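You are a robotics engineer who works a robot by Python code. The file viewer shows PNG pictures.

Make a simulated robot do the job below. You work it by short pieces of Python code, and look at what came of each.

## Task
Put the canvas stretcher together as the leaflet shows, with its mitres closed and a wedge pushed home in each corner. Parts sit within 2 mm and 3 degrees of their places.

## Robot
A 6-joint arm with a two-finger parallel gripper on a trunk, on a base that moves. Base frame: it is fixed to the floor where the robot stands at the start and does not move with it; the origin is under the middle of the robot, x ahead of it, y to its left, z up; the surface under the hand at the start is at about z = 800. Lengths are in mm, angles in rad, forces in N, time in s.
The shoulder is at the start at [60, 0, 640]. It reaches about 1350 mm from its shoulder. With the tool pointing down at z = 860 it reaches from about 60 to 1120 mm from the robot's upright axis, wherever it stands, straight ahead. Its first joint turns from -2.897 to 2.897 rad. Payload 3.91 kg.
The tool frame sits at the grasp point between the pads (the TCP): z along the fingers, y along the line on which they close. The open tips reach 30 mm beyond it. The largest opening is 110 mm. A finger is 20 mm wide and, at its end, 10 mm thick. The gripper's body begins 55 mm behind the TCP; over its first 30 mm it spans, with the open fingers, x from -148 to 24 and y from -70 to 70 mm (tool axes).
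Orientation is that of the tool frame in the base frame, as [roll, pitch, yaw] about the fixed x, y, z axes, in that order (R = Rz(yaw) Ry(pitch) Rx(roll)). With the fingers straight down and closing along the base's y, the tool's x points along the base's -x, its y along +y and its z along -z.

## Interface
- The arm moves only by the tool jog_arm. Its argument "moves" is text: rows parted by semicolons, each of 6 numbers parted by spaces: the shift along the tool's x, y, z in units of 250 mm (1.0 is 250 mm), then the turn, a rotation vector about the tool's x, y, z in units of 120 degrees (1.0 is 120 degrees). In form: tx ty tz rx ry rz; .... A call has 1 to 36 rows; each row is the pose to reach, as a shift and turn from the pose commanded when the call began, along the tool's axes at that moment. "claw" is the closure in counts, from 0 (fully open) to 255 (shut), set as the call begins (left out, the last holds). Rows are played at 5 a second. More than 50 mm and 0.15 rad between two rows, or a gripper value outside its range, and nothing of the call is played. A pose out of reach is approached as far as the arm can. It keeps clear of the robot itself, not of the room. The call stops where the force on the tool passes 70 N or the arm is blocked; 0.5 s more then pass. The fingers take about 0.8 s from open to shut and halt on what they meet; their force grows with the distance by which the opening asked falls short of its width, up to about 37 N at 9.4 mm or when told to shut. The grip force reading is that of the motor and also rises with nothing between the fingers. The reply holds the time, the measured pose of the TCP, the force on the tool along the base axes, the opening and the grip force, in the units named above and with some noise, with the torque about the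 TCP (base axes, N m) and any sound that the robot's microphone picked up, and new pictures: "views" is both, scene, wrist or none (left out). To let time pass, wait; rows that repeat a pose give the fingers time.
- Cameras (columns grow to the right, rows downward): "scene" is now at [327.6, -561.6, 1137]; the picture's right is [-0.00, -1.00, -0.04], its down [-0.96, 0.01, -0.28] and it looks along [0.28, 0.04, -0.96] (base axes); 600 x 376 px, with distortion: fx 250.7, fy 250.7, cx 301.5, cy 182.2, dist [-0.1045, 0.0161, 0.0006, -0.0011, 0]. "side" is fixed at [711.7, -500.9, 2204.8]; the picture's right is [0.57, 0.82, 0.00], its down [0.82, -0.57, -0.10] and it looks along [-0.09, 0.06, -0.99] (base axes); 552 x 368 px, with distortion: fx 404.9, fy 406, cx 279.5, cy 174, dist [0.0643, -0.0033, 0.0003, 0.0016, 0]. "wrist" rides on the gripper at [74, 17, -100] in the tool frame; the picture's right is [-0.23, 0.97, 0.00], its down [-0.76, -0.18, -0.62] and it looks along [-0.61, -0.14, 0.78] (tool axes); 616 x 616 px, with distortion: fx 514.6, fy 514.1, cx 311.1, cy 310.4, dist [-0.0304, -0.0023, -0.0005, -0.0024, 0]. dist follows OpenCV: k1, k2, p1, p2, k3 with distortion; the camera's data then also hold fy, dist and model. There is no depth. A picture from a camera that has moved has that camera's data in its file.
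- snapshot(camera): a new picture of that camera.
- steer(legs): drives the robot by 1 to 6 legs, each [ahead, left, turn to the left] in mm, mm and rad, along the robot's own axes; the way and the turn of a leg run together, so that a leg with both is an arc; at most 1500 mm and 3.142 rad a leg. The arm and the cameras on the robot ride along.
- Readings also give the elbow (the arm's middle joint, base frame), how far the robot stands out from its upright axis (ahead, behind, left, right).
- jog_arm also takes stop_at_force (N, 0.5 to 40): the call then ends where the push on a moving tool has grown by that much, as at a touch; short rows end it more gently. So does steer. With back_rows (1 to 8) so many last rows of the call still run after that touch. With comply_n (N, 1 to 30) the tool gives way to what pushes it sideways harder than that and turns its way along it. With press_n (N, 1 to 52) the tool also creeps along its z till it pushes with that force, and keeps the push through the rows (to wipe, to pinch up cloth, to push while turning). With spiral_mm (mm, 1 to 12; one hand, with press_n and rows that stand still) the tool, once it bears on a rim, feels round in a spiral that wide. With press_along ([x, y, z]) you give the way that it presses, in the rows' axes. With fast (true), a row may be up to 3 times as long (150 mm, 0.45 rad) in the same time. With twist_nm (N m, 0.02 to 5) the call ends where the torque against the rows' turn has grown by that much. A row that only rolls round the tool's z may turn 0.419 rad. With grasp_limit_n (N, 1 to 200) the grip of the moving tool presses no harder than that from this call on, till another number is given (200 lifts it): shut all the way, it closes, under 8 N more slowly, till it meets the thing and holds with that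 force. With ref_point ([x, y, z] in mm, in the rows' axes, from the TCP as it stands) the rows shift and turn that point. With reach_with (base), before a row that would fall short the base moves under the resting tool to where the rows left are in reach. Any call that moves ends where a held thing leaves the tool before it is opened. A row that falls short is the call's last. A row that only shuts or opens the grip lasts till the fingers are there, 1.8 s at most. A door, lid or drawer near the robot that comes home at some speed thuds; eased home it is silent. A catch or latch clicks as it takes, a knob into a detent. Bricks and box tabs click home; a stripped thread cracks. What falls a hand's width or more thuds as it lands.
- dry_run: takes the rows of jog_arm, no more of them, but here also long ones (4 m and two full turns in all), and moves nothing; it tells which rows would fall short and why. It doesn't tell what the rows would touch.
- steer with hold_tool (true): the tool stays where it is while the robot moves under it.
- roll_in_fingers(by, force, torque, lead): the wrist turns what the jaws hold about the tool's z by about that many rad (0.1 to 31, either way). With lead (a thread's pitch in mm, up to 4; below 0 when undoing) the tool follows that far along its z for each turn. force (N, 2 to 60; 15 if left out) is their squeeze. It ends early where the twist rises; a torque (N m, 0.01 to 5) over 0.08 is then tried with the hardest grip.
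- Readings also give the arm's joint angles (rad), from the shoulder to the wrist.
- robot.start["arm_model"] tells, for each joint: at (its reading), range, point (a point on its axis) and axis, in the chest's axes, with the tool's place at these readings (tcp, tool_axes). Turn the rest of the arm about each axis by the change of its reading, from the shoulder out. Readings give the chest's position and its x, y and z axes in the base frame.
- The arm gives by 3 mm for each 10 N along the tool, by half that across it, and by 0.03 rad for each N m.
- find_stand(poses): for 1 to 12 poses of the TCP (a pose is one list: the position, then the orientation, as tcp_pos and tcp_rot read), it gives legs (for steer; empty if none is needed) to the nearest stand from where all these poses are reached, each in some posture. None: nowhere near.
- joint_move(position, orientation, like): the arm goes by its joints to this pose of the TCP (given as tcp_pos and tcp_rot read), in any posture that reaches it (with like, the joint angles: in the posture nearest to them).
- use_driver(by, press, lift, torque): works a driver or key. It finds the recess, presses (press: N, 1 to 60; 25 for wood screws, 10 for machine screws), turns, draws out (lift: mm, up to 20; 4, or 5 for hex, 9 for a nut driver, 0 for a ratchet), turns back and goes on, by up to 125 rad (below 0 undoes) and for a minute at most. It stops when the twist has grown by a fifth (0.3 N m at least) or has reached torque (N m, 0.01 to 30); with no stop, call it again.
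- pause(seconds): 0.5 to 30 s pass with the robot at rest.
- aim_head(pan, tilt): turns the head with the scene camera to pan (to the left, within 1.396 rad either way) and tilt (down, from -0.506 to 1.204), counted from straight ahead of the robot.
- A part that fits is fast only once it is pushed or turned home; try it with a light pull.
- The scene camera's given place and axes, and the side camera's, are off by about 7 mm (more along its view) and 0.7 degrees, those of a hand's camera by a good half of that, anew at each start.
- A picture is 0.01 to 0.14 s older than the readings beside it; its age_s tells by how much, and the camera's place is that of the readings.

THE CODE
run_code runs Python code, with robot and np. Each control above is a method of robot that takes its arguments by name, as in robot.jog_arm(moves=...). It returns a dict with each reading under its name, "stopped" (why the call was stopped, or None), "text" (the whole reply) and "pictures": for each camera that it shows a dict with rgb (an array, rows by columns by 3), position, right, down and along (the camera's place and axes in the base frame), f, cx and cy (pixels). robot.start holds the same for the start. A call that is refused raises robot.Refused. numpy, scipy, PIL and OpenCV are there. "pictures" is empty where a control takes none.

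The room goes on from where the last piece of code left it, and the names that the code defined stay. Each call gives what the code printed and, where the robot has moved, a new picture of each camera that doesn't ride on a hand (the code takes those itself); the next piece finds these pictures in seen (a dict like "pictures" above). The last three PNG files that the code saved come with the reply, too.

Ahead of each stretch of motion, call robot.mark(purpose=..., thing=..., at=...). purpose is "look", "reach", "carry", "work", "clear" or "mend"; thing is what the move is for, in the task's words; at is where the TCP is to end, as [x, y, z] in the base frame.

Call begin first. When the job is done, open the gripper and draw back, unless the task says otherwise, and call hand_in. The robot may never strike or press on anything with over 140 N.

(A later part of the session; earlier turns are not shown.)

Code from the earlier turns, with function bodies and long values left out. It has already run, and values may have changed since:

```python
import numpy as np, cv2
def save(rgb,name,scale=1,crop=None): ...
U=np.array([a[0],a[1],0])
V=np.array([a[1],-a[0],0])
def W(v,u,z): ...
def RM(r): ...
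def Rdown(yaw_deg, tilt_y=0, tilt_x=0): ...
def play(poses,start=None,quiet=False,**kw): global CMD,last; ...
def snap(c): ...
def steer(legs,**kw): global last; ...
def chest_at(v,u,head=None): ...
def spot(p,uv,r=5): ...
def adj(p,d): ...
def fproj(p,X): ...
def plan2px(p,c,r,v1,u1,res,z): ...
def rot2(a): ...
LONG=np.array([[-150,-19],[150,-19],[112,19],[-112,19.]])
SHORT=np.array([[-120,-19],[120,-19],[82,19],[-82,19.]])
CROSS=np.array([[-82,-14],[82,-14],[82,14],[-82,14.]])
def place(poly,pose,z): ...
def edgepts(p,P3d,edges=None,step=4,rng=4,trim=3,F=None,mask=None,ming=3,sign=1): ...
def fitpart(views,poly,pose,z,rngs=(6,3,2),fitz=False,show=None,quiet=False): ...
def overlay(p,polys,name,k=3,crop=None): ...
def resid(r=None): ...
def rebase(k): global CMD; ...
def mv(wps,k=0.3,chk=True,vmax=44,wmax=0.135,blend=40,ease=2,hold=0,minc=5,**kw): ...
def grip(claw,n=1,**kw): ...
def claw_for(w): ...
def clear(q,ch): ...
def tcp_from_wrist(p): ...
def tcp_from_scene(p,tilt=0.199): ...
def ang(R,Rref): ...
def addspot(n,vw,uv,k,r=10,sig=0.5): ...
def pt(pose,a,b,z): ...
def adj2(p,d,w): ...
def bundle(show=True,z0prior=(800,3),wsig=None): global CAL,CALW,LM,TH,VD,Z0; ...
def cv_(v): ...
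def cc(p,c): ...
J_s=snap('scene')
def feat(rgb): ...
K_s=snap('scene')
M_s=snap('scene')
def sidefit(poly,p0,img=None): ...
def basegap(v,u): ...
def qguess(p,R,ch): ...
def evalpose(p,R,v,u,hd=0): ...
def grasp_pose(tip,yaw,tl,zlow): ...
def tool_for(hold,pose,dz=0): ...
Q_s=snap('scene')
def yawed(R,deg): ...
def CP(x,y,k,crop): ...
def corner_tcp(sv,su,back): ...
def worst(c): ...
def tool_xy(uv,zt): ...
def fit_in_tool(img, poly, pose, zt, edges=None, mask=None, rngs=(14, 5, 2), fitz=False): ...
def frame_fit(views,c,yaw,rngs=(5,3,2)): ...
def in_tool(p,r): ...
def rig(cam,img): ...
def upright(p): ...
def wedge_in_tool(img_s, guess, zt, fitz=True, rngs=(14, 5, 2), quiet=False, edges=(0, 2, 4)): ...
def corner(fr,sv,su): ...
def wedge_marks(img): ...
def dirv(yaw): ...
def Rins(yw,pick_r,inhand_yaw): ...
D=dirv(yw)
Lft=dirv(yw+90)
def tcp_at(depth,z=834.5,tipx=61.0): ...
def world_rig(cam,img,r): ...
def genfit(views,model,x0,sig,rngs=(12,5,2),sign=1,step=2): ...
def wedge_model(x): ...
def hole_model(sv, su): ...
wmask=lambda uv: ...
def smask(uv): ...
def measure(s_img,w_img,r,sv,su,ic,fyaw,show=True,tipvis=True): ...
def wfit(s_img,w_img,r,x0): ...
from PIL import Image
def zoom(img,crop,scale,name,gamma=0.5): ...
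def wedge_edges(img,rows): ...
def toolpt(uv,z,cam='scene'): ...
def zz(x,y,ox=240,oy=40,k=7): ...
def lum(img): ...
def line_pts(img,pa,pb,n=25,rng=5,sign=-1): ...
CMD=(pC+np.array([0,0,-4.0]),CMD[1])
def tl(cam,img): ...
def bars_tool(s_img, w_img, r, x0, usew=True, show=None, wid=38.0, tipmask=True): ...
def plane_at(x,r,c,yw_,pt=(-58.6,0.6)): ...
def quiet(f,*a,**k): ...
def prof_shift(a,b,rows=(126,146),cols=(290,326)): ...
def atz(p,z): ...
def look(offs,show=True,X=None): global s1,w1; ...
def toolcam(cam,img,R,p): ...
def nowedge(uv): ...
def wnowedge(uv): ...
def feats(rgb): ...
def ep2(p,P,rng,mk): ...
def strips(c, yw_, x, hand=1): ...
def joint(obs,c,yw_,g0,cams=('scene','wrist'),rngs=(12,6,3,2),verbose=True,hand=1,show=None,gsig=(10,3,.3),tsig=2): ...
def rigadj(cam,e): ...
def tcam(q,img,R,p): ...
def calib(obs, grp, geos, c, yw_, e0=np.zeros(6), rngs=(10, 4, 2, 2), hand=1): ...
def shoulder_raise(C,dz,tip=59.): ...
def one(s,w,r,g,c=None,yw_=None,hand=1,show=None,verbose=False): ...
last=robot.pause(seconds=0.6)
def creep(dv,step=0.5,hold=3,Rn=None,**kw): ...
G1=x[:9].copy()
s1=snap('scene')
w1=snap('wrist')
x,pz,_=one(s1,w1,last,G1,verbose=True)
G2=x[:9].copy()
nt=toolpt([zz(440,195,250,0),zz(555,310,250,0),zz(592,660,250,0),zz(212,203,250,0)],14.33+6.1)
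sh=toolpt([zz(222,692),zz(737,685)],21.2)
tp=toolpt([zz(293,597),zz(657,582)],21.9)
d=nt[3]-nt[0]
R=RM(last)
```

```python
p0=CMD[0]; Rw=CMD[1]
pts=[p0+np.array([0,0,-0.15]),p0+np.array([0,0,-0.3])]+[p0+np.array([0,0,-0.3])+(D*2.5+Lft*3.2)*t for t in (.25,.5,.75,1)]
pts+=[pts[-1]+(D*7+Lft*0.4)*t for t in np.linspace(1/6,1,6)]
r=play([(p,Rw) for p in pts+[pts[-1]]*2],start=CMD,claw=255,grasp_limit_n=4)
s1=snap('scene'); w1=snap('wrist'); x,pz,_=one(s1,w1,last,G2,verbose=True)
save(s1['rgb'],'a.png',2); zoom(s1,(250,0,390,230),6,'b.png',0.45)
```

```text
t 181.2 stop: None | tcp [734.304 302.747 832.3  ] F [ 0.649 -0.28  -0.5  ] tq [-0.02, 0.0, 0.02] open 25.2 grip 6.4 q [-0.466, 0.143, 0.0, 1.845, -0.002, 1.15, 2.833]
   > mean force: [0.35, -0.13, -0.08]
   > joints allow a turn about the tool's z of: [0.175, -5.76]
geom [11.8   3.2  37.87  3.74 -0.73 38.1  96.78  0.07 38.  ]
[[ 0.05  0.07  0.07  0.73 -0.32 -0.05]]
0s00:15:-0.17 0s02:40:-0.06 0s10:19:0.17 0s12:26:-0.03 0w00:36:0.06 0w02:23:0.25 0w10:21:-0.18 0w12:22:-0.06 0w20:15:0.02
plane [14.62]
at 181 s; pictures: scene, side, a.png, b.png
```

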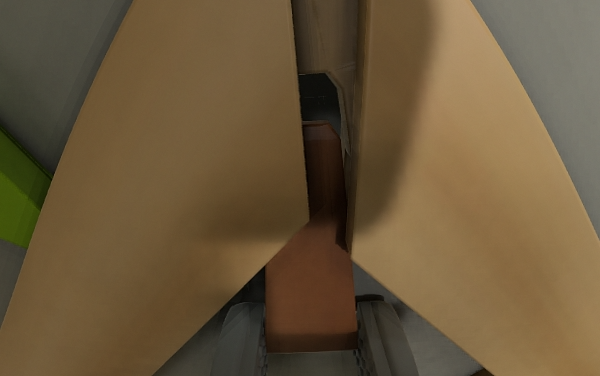

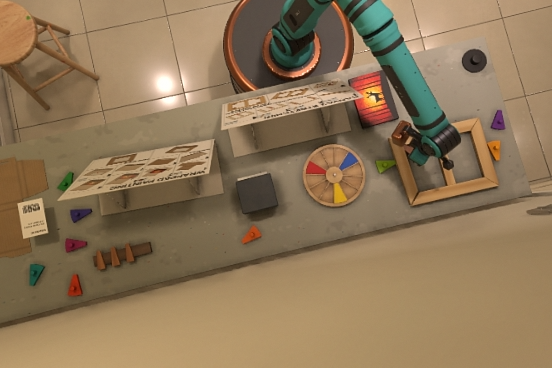

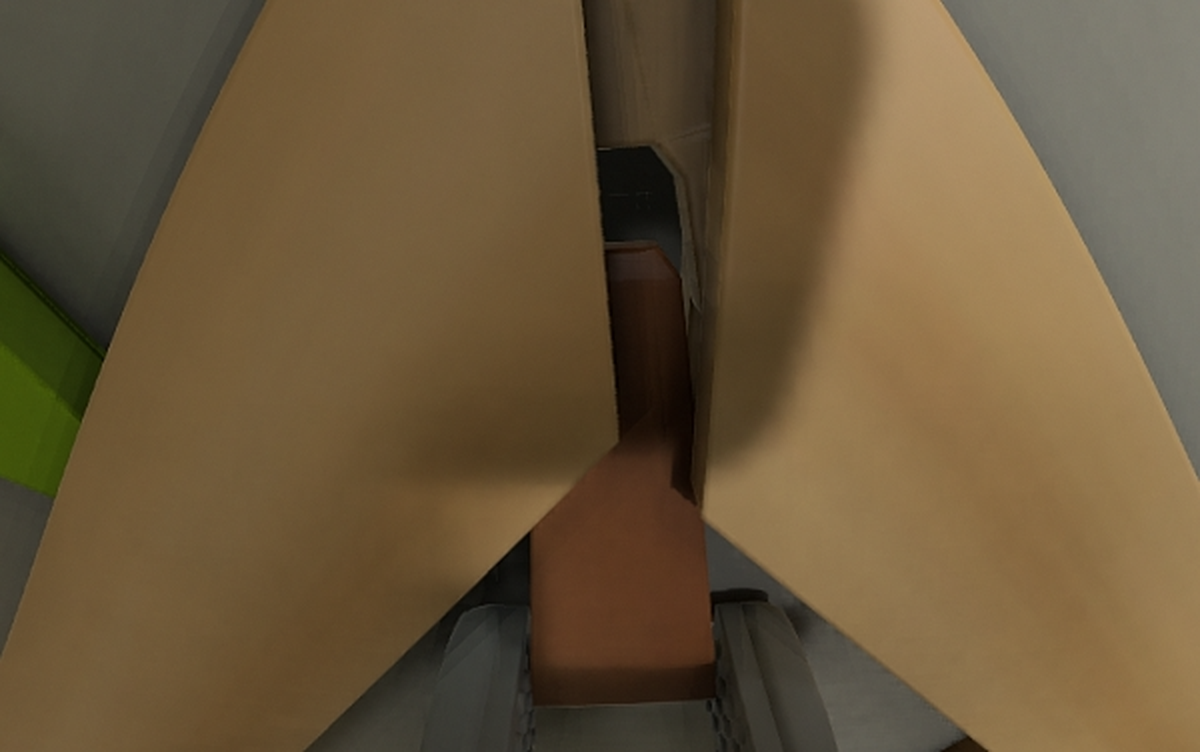

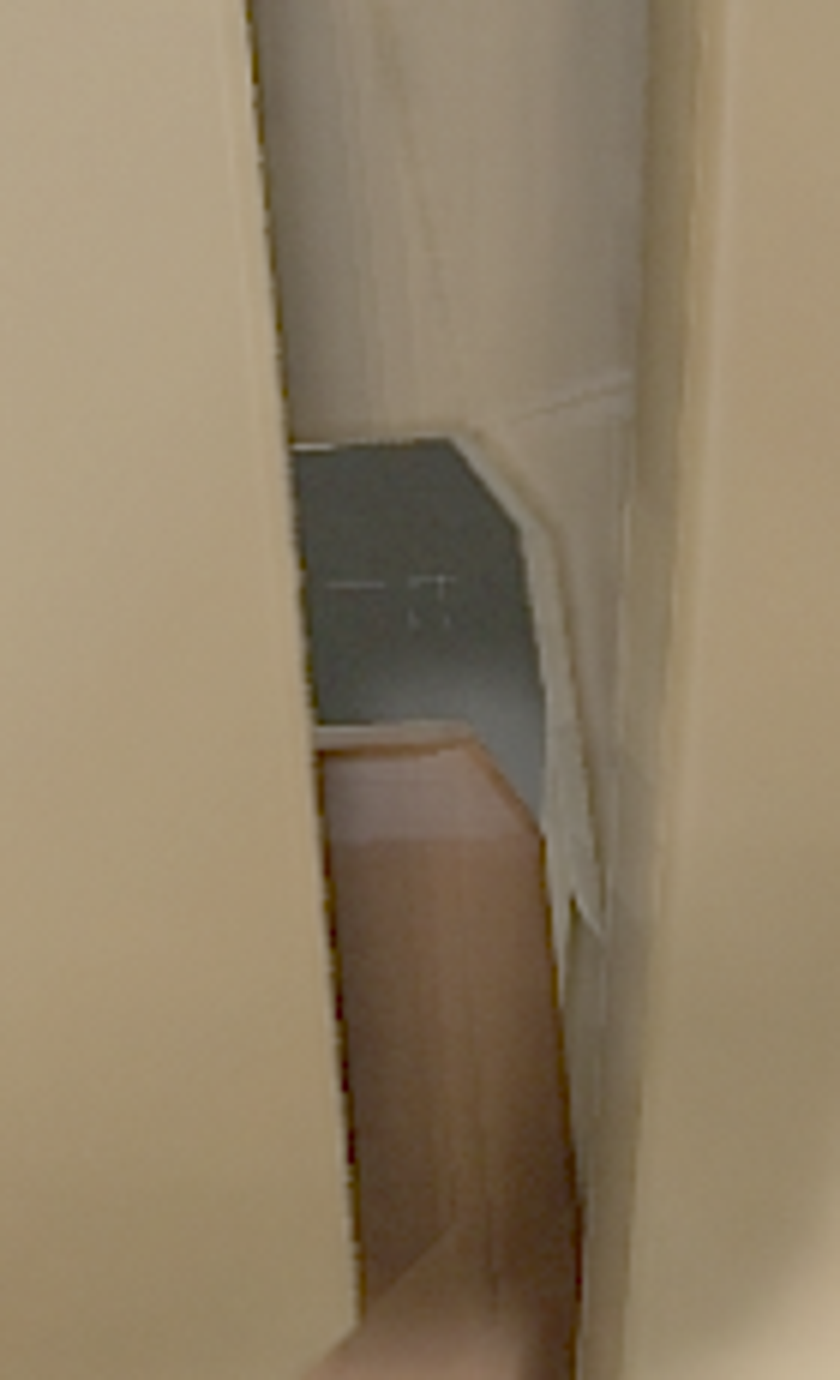

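```python
s14,w14,r14=s1,w1,last; G3=x[:9].copy()
robot.mark(purpose='work',thing='wedge 1',at=list(np.round(CMD[0]-Lft*9,1)))
r=creep(-Lft*8.5+np.array([0,0,-0.1]),step=1.1,hold=2)
s1=snap('scene'); w1=snap('wrist'); g=G3.copy(); g[0]=3; g[1]=0.8; x,pz,_=one(s1,w1,last,g,verbose=True)
save(s1['rgb'],'a.png',2); zoom(s1,(250,40,390,270),6,'b.png',0.45)
```

```text
t 183.3 stop: None | tcp [727.632 308.704 831.7  ] F [-0.873 -0.239  1.5  ] tq [-0.01, -0.0, -0.02] open 25.2 grip 5.9 q [-0.478, 0.138, 0.0, 1.854, -0.002, 1.148, 2.845]
   > mean force: [0.14, -0.88, 0.85]
   > joints allow a turn about the tool's z of: [0.175, -5.76]
geom [ 6.29  1.81 37.88  4.74 -1.03 38.11 97.49  0.07 38.  ]
[[ 0.04  0.04  0.09  1.85  0.26 -0.04]]
0s00:14:-0.17 0s02:32:-0.05 0s10:5:1.52 0s12:35:-0.05 0w00:35:0.06 0w02:20:0.16 0w10:17:-0.11 0w12:20:0.04 0w20:24:0.01
plane [14.04]
at 183 s; pictures: scene, side, a.png, b.png
```

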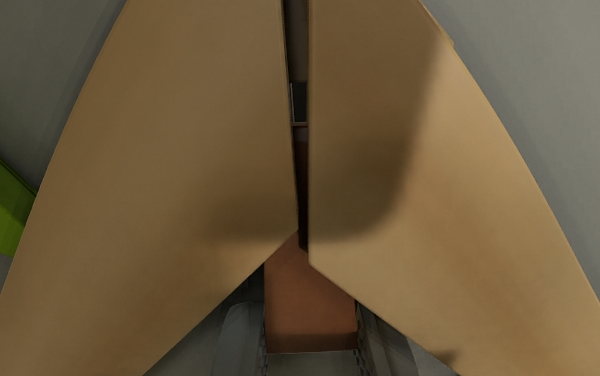

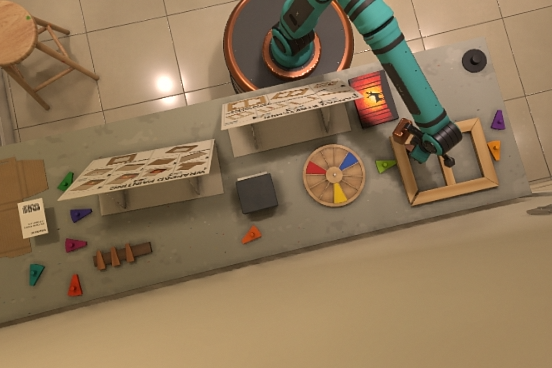

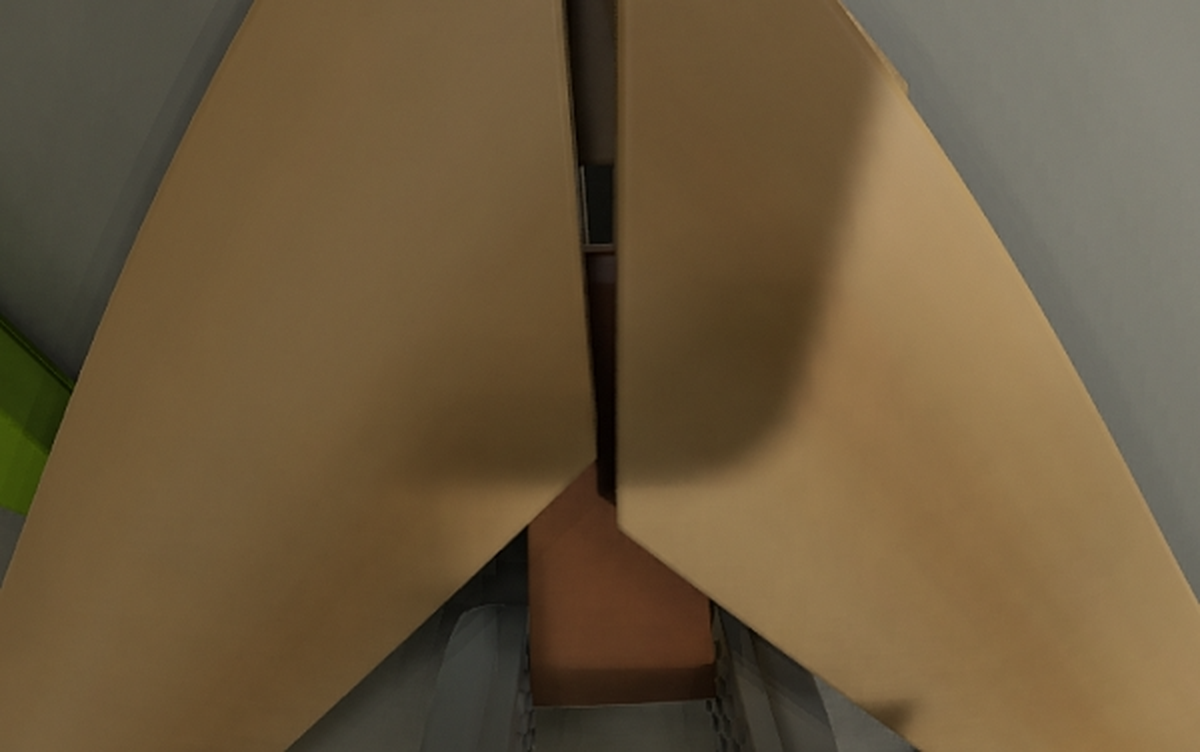

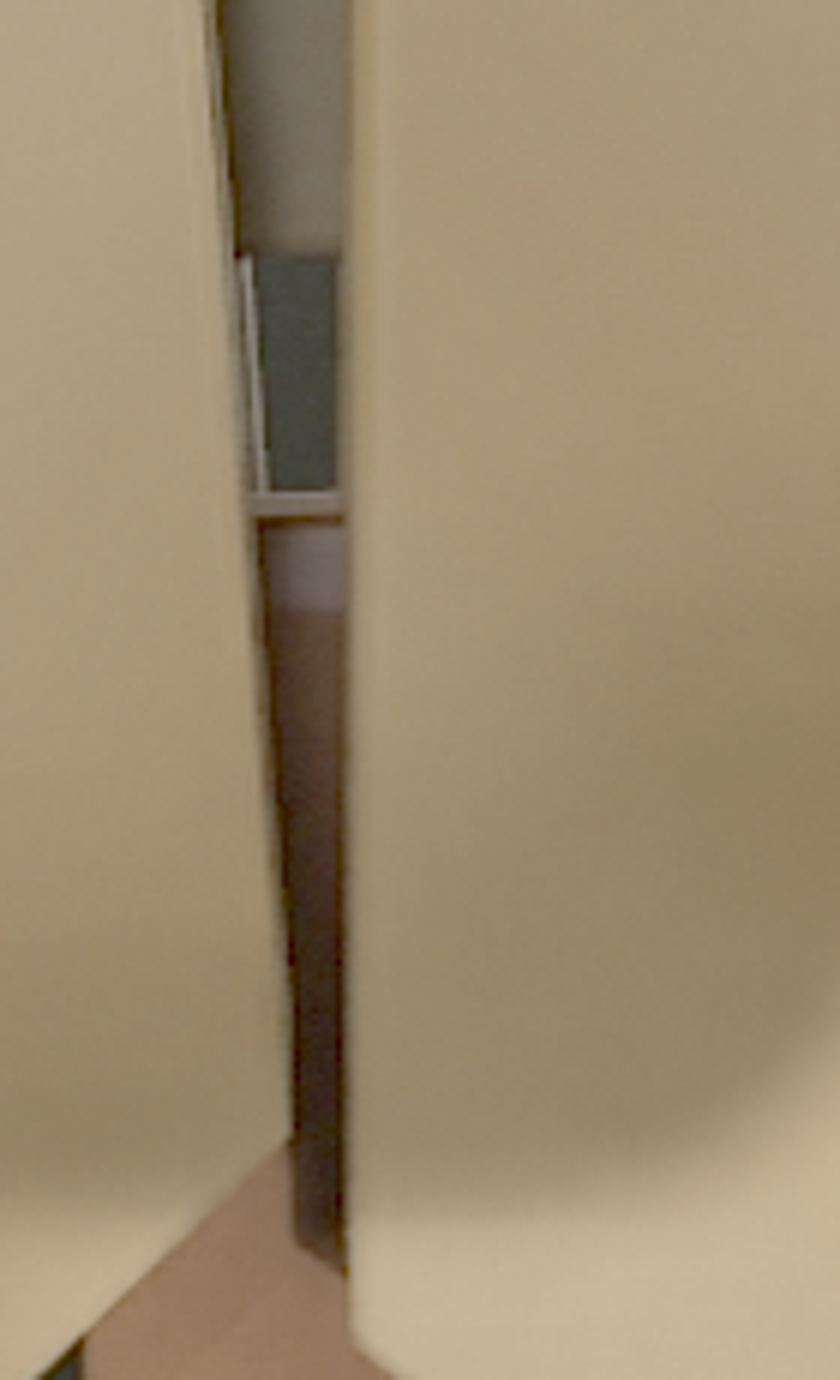

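```python
s15,w15,r15=s1,w1,last; G4=x[:9].copy()
P=toolpt(line_pts(s1,(320,272),(440,361),sign=-1,rng=6),14.04)[:,:2]; c=P.mean(0); d=np.linalg.svd(P-c)[2][0]; n=np.array([-d[1],d[0]]); n*=np.sign(n[0])
print('right face: finger corner clearance',(np.array([-10,-22.6])-c)@n, np.std((P-c)@n))
print('corners',toolpt([(298,229),(309.5,264)],14.04),'notch bottom',toolpt([(298,82)],20.1),'tip',toolpt([(299,126)],21.9))
print('rear edge',toolpt([(285,352.3),(340,351)],21.4))
save(w1['rgb'],'a.png',2,(0,0,616,420))
```

```text
right face: finger corner clearance 2.3082737891429232 0.3164510757162453
corners [[-44.195   3.429  14.04 ]
 [-36.717   1.432  14.04 ]] notch bottom [[-66.852   3.289  20.1  ]] tip [[-59.679   3.178  21.9  ]]
rear edge [[ 1.74   7.416 21.4  ]
 [ 1.564 -7.858 21.4  ]]
at 183 s; pictures: a.png
```

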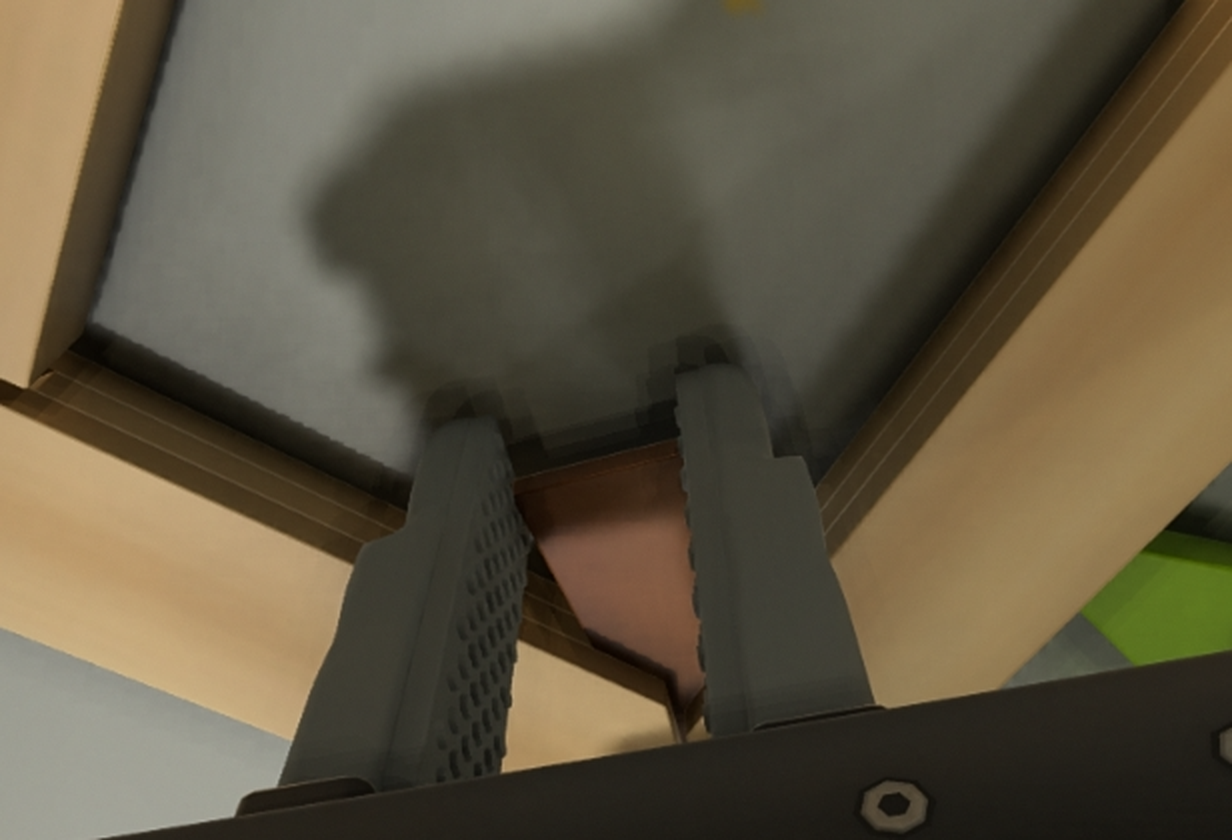

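```python
robot.mark(purpose='clear',thing='wedge 1',at=list(np.round(CMD[0]-D*16,1)))
p0,Rw=CMD
pts=[p0,p0,p0-D*1.5,p0-D*5,p0-D*10,p0-D*14,p0-D*16,p0-D*16]
r=play([(p+Lft*min(1,np.linalg.norm(p-p0)/10)*0.8,Rw) for p in pts],start=CMD,claw=claw_for(29.5),grasp_limit_n=200)
s1=snap('scene'); w1=snap('wrist')
save(s1['rgb'],'a.png',2); save(w1['rgb'],'b.png',2,(0,0,616,420))
```

```text
t 185.5 stop: None | tcp [739.986 318.778 832.6  ] F [-0.37   0.391  0.6  ] tq [-0.02, -0.01, 0.02] open 29.1 grip 0.1 q [-0.483, 0.164, 0.0, 1.82, -0.002, 1.157, 2.85]
   > joints allow a turn about the tool's z of: [0.0, -5.76]
at 186 s; pictures: scene, side, a.png, b.png
```

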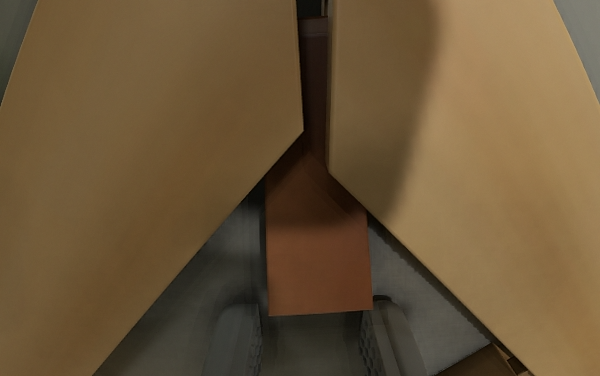

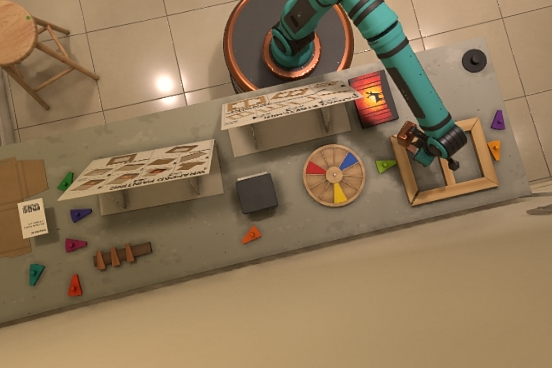

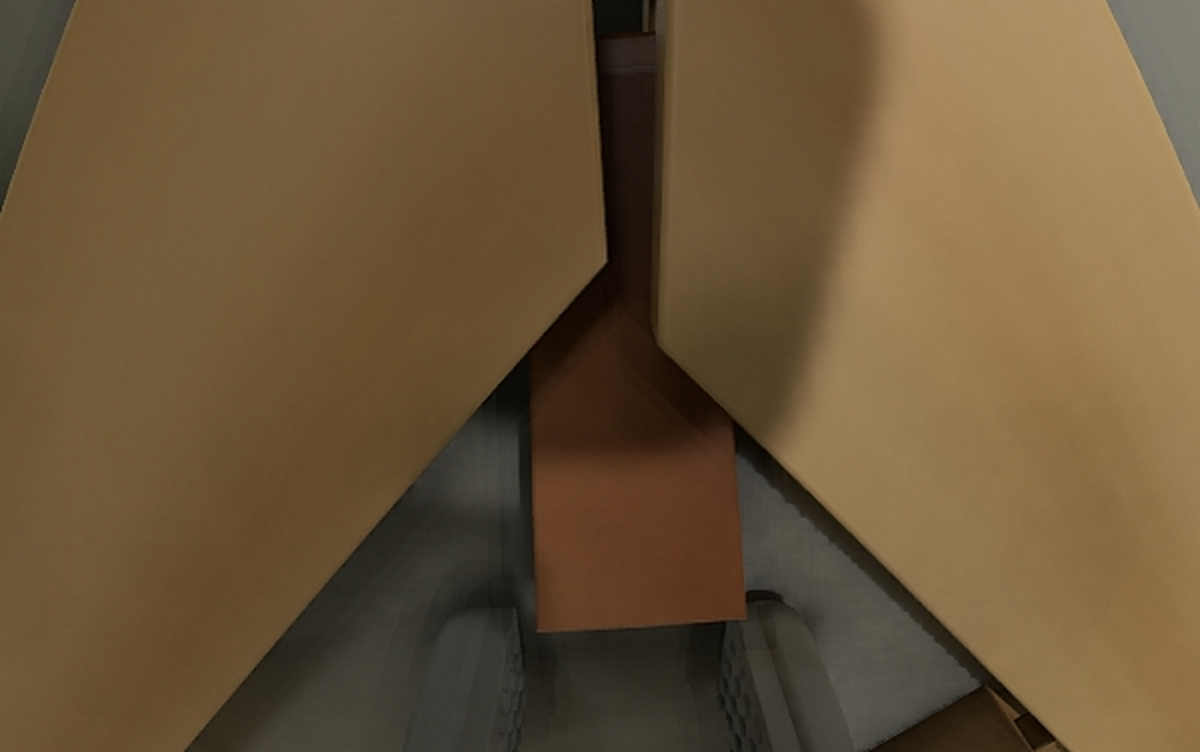

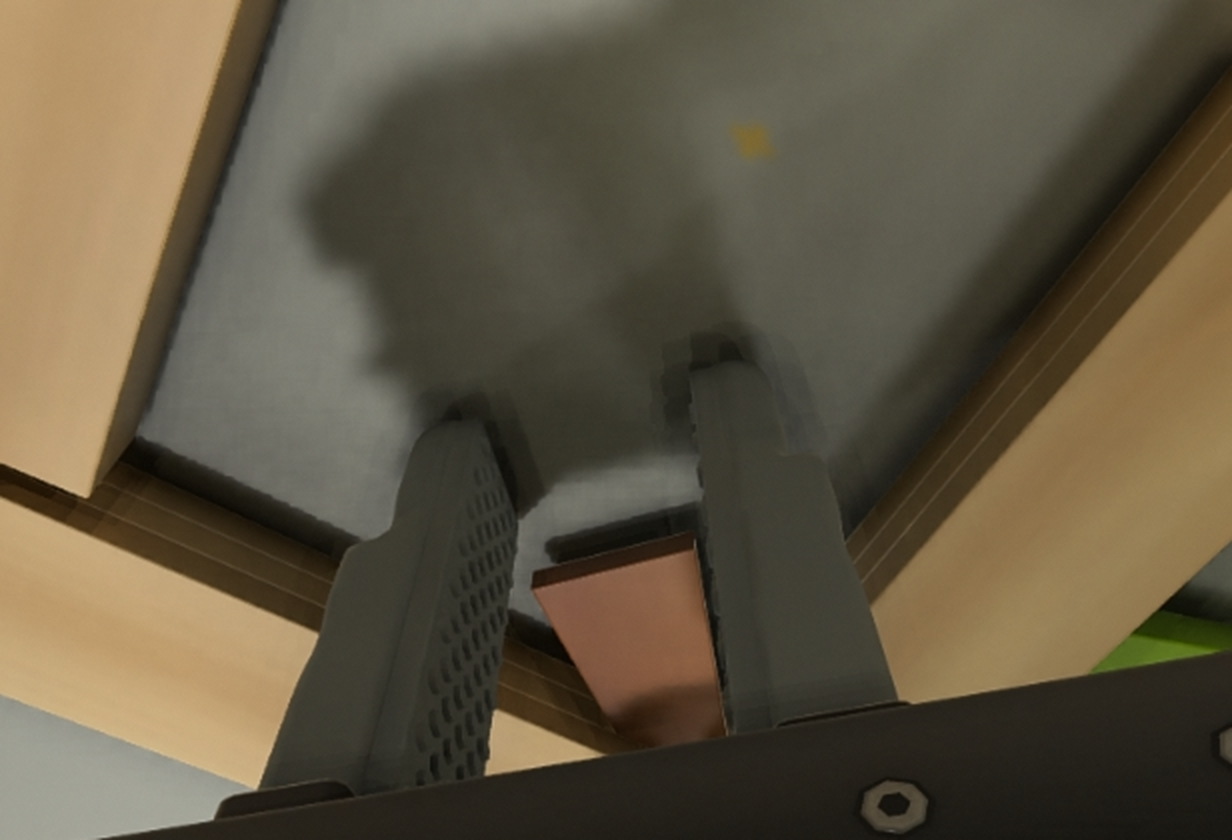

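```python
s16,w16,r16=s1,w1,last
x,pz,_=one(s1,w1,last,G4); print(np.round(x[:9],2),pz)
re_=toolpt([(269.5,316),(372.5,309.3)],pz+7.2); print('rear',re_,'tip',toolpt([(312,19)],pz+7),'corner',toolpt([(303.5,131)],pz))
gap=-10-re_[:,0].mean(); lat=re_[:,1].mean(); print(gap,lat)
p0,Rw=CMD; adv=gap+7.2
robot.mark(purpose='work',thing='wedge 1',at=list(np.round(p0+D*adv,1)))
Lt=Rw[:,1]
pts=[p0+Lt*lat*0.3,p0+Lt*lat*0.6,p0+Lt*lat*0.7+D*1]+[p0+Lt*lat*0.7+D*(1+(adv-1)*t) for t in (.25,.5,.7,.85,.95,1,1,1)]
r=play([(p,Rw) for p in pts],start=CMD,claw=claw_for(14))
s1=snap('scene'); w1=snap('wrist'); x,pz,_=one(s1,w1,last,x[:9]); print(np.round(x[:9],2),pz)
save(s1['rgb'],'a.png',2); zoom(s1,(250,0,390,230),6,'b.png',0.45)
```

```text
[ 6.86  1.79 37.87  6.8  -1.17 38.13 97.    0.11 38.  ] 14.0792948903391
rear [[-13.693  10.724  21.279]
 [-15.474 -14.628  21.279]] tip [[-75.885   1.155  21.079]] corner [[-60.41    2.536  14.079]]
4.583478241765075 -1.9518013571809343
t 188.1 stop: None | tcp [732.654 312.314 831.8  ] F [-0.112 -0.26   0.   ] tq [0.0, 0.02, -0.04] open 14.2 grip 0.0 q [-0.48, 0.15, 0.0, 1.84, -0.003, 1.154, 2.847]
   > mean force: [0.08, 0.14, -0.3]
   > joints allow a turn about the tool's z of: [0.175, -5.76]
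[ 7.31  2.03 37.88  6.59 -1.01 38.09 97.15  0.15 38.  ] 13.580458291464826
at 188 s; pictures: scene, side, a.png, b.png
```

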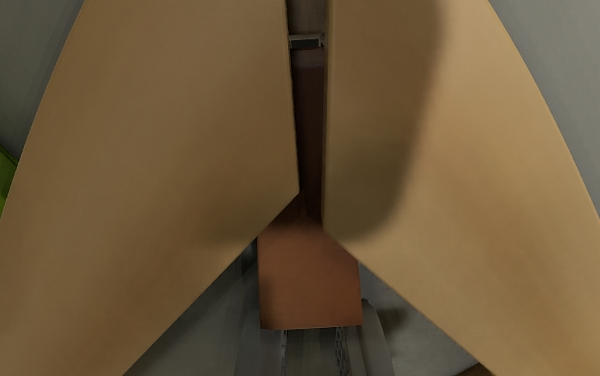

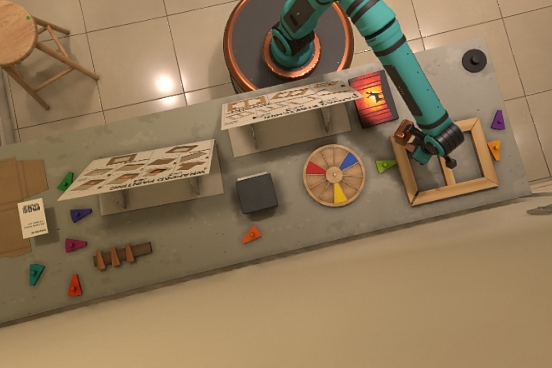

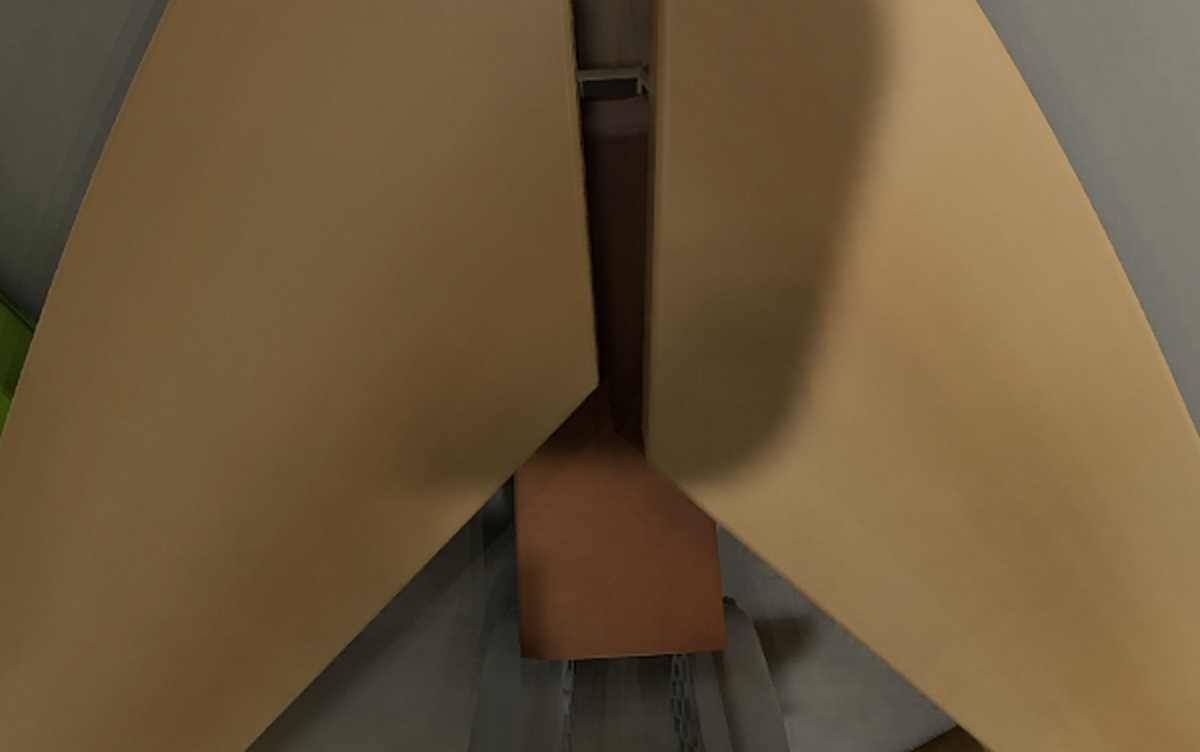

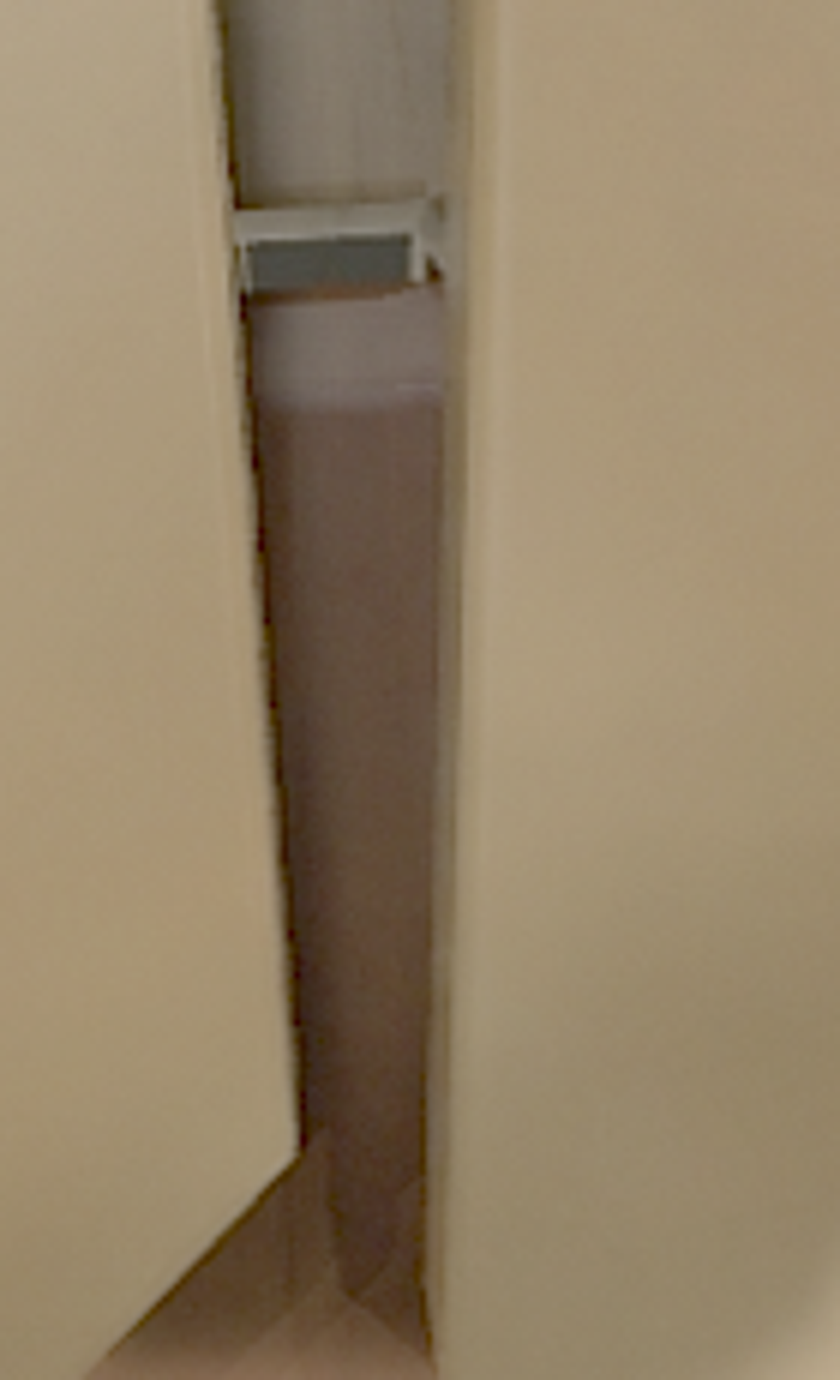

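```python
s17,w17,r17=s1,w1,last; G5=x[:9].copy()
print('notch',toolpt([(306,33.5)],13.6+6.1),'tip',toolpt([(306,48)],13.6+7),'corner',toolpt([(299.5,192)],13.6),'rear',toolpt([(262,329),(361,325)],13.6+7))
r=creep(D*2.2,step=0.75,hold=3)
s1=snap('scene'); w1=snap('wrist'); x,pz,_=one(s1,w1,last,x[:9]); print(np.round(x[:9],2),pz)
zoom(np.hstack([s17['rgb'][:,250:390],s1['rgb'][:,250:390]]),(0,0,280,345),5,'b.png',0.45)
```

```text
notch [[-73.67    2.076  19.7  ]] tip [[-71.783   2.051  20.6  ]] corner [[-51.178   3.146  13.6  ]] rear [[ -9.581  12.813  20.6  ]
 [-10.582 -12.174  20.6  ]]
t 189.4 stop: None | tcp [728.75  310.225 832.3  ] F [ 0.575 -0.094 -0.2  ] tq [0.01, 0.0, -0.03] open 14.2 grip 0.0 q [-0.478, 0.143, 0.0, 1.845, -0.003, 1.154, 2.845]
   > mean force: [0.06, 0.15, 0.02]
   > joints allow a turn about the tool's z of: [0.175, -5.76]
[ 8.24  2.45 37.88  8.01 -0.99 38.09 97.44  0.16 38.  ] 14.300556181296155
at 189 s; pictures: scene, side, b.png
```

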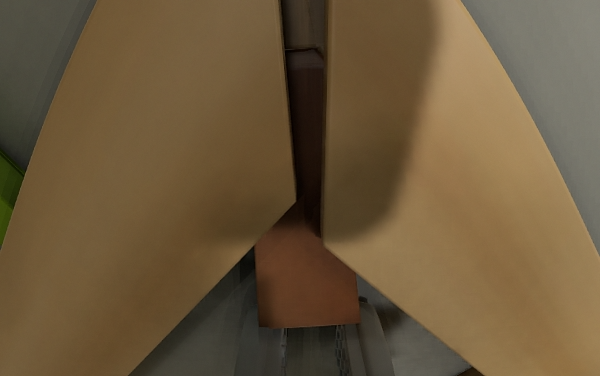

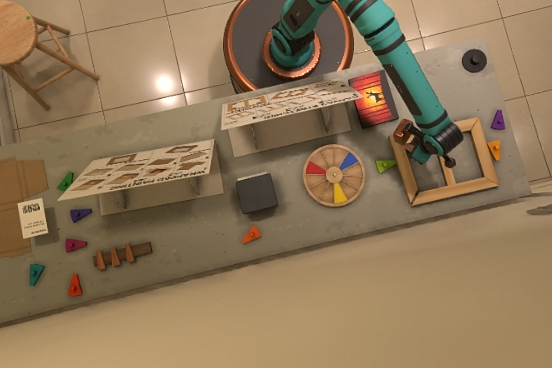

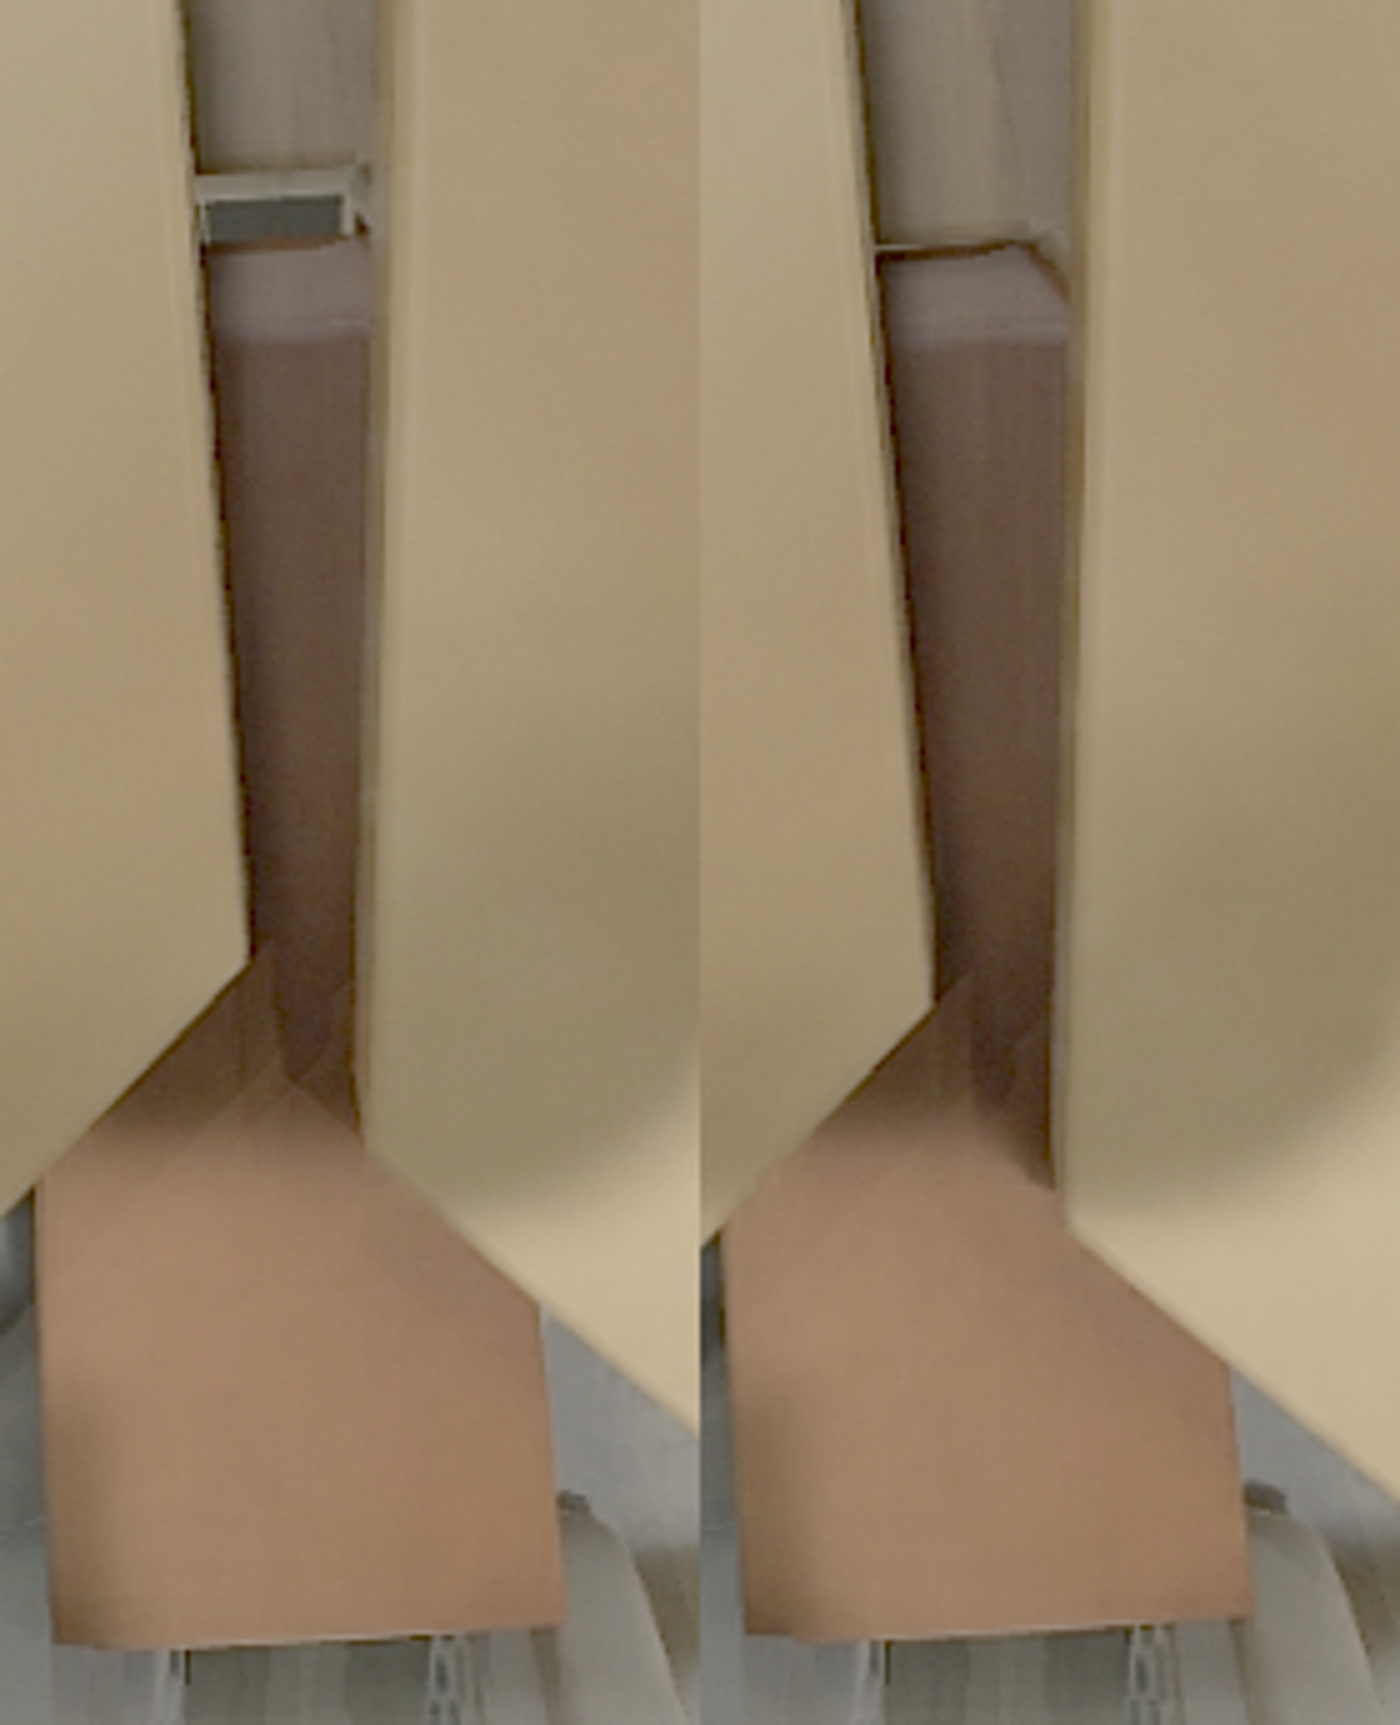

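```python
s18,w18,r18=s1,w1,last
cn=toolpt([(296.5,201)],14.3)[0]; re_=toolpt([(259.5,327.3),(359,323.7)],14.3+7); print('home: rear to corner',re_[:,0].mean()-cn[0],cn,re_)
print(CROSS)
p0,Rw=CMD
robot.mark(purpose='clear',thing='wedge 1',at=list(np.round(p0-D*5+np.array([0,0,28]),1)))
r=play([(p0-D*3.5+np.array([0,0,1]),Rw),(p0-D*5+np.array([0,0,10]),Rw),(p0-D*5+np.array([0,0,26]),Rw)],start=CMD)
robot.mark(purpose='mend',thing='short bar',at=list(np.round(W(805,264,872),1)))
r=mv([(W(775,290,880),Rdown(-70)),(W(805,264,872),Rdown(0.7))],k=0.3,claw=claw_for(66),hold=1)
s1=snap('scene'); w1=snap('wrist'); save(s1['rgb'],'a.png',2); save(w1['rgb'],'b.png',1.5)
```

```text
home: rear to corner 39.551028265129375 [-49.276   3.629  14.3  ] [[ -9.28   13.565  21.3  ]
 [-10.17  -11.85   21.3  ]]
[[-82. -14.]
 [ 82. -14.]
 [ 82.  14.]
 [-82.  14.]]
t 190.6 stop: None | tcp [732.084 314.562 858.   ] F [ 0.39  -0.168 -0.5  ] tq [-0.01, 0.01, 0.02] open 14.2 grip 0.1 q [-0.483, 0.138, 0.0, 1.803, -0.003, 1.203, 2.85]
   > joints allow a turn about the tool's z of: [0.175, -5.76]
n 21 ikerr 0.0 dq 0.14 q [-0.37, 0.2, 0.0, 1.69, 0.0, 1.24, 0.35] {'leaf1': (71, 'fore', 19), 'leaf2': (461, 'upper', 18), 'box': (351, 'head', 9), 'edge': (136, 'upper', 18), 'wall': (43, 'head', 17)} elbow [ 306.49    76.57  1210.887]
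t 194.9 stop: None | tcp [805.324 266.726 871.1  ] F [-0.261 -0.427 -0.9  ] tq [0.05, -0.02, -0.01] open 65.6 grip 0.1 q [-0.375, 0.204, 0.0, 1.691, -0.003, 1.243, 0.358]
   > joints allow a turn about the tool's z of: [2.618, -3.316]
   off by [ 0.324  2.726 -0.9  ] [-4.604  0.945 -0.593]
at 195 s; pictures: scene, side, a.png, b.png
```

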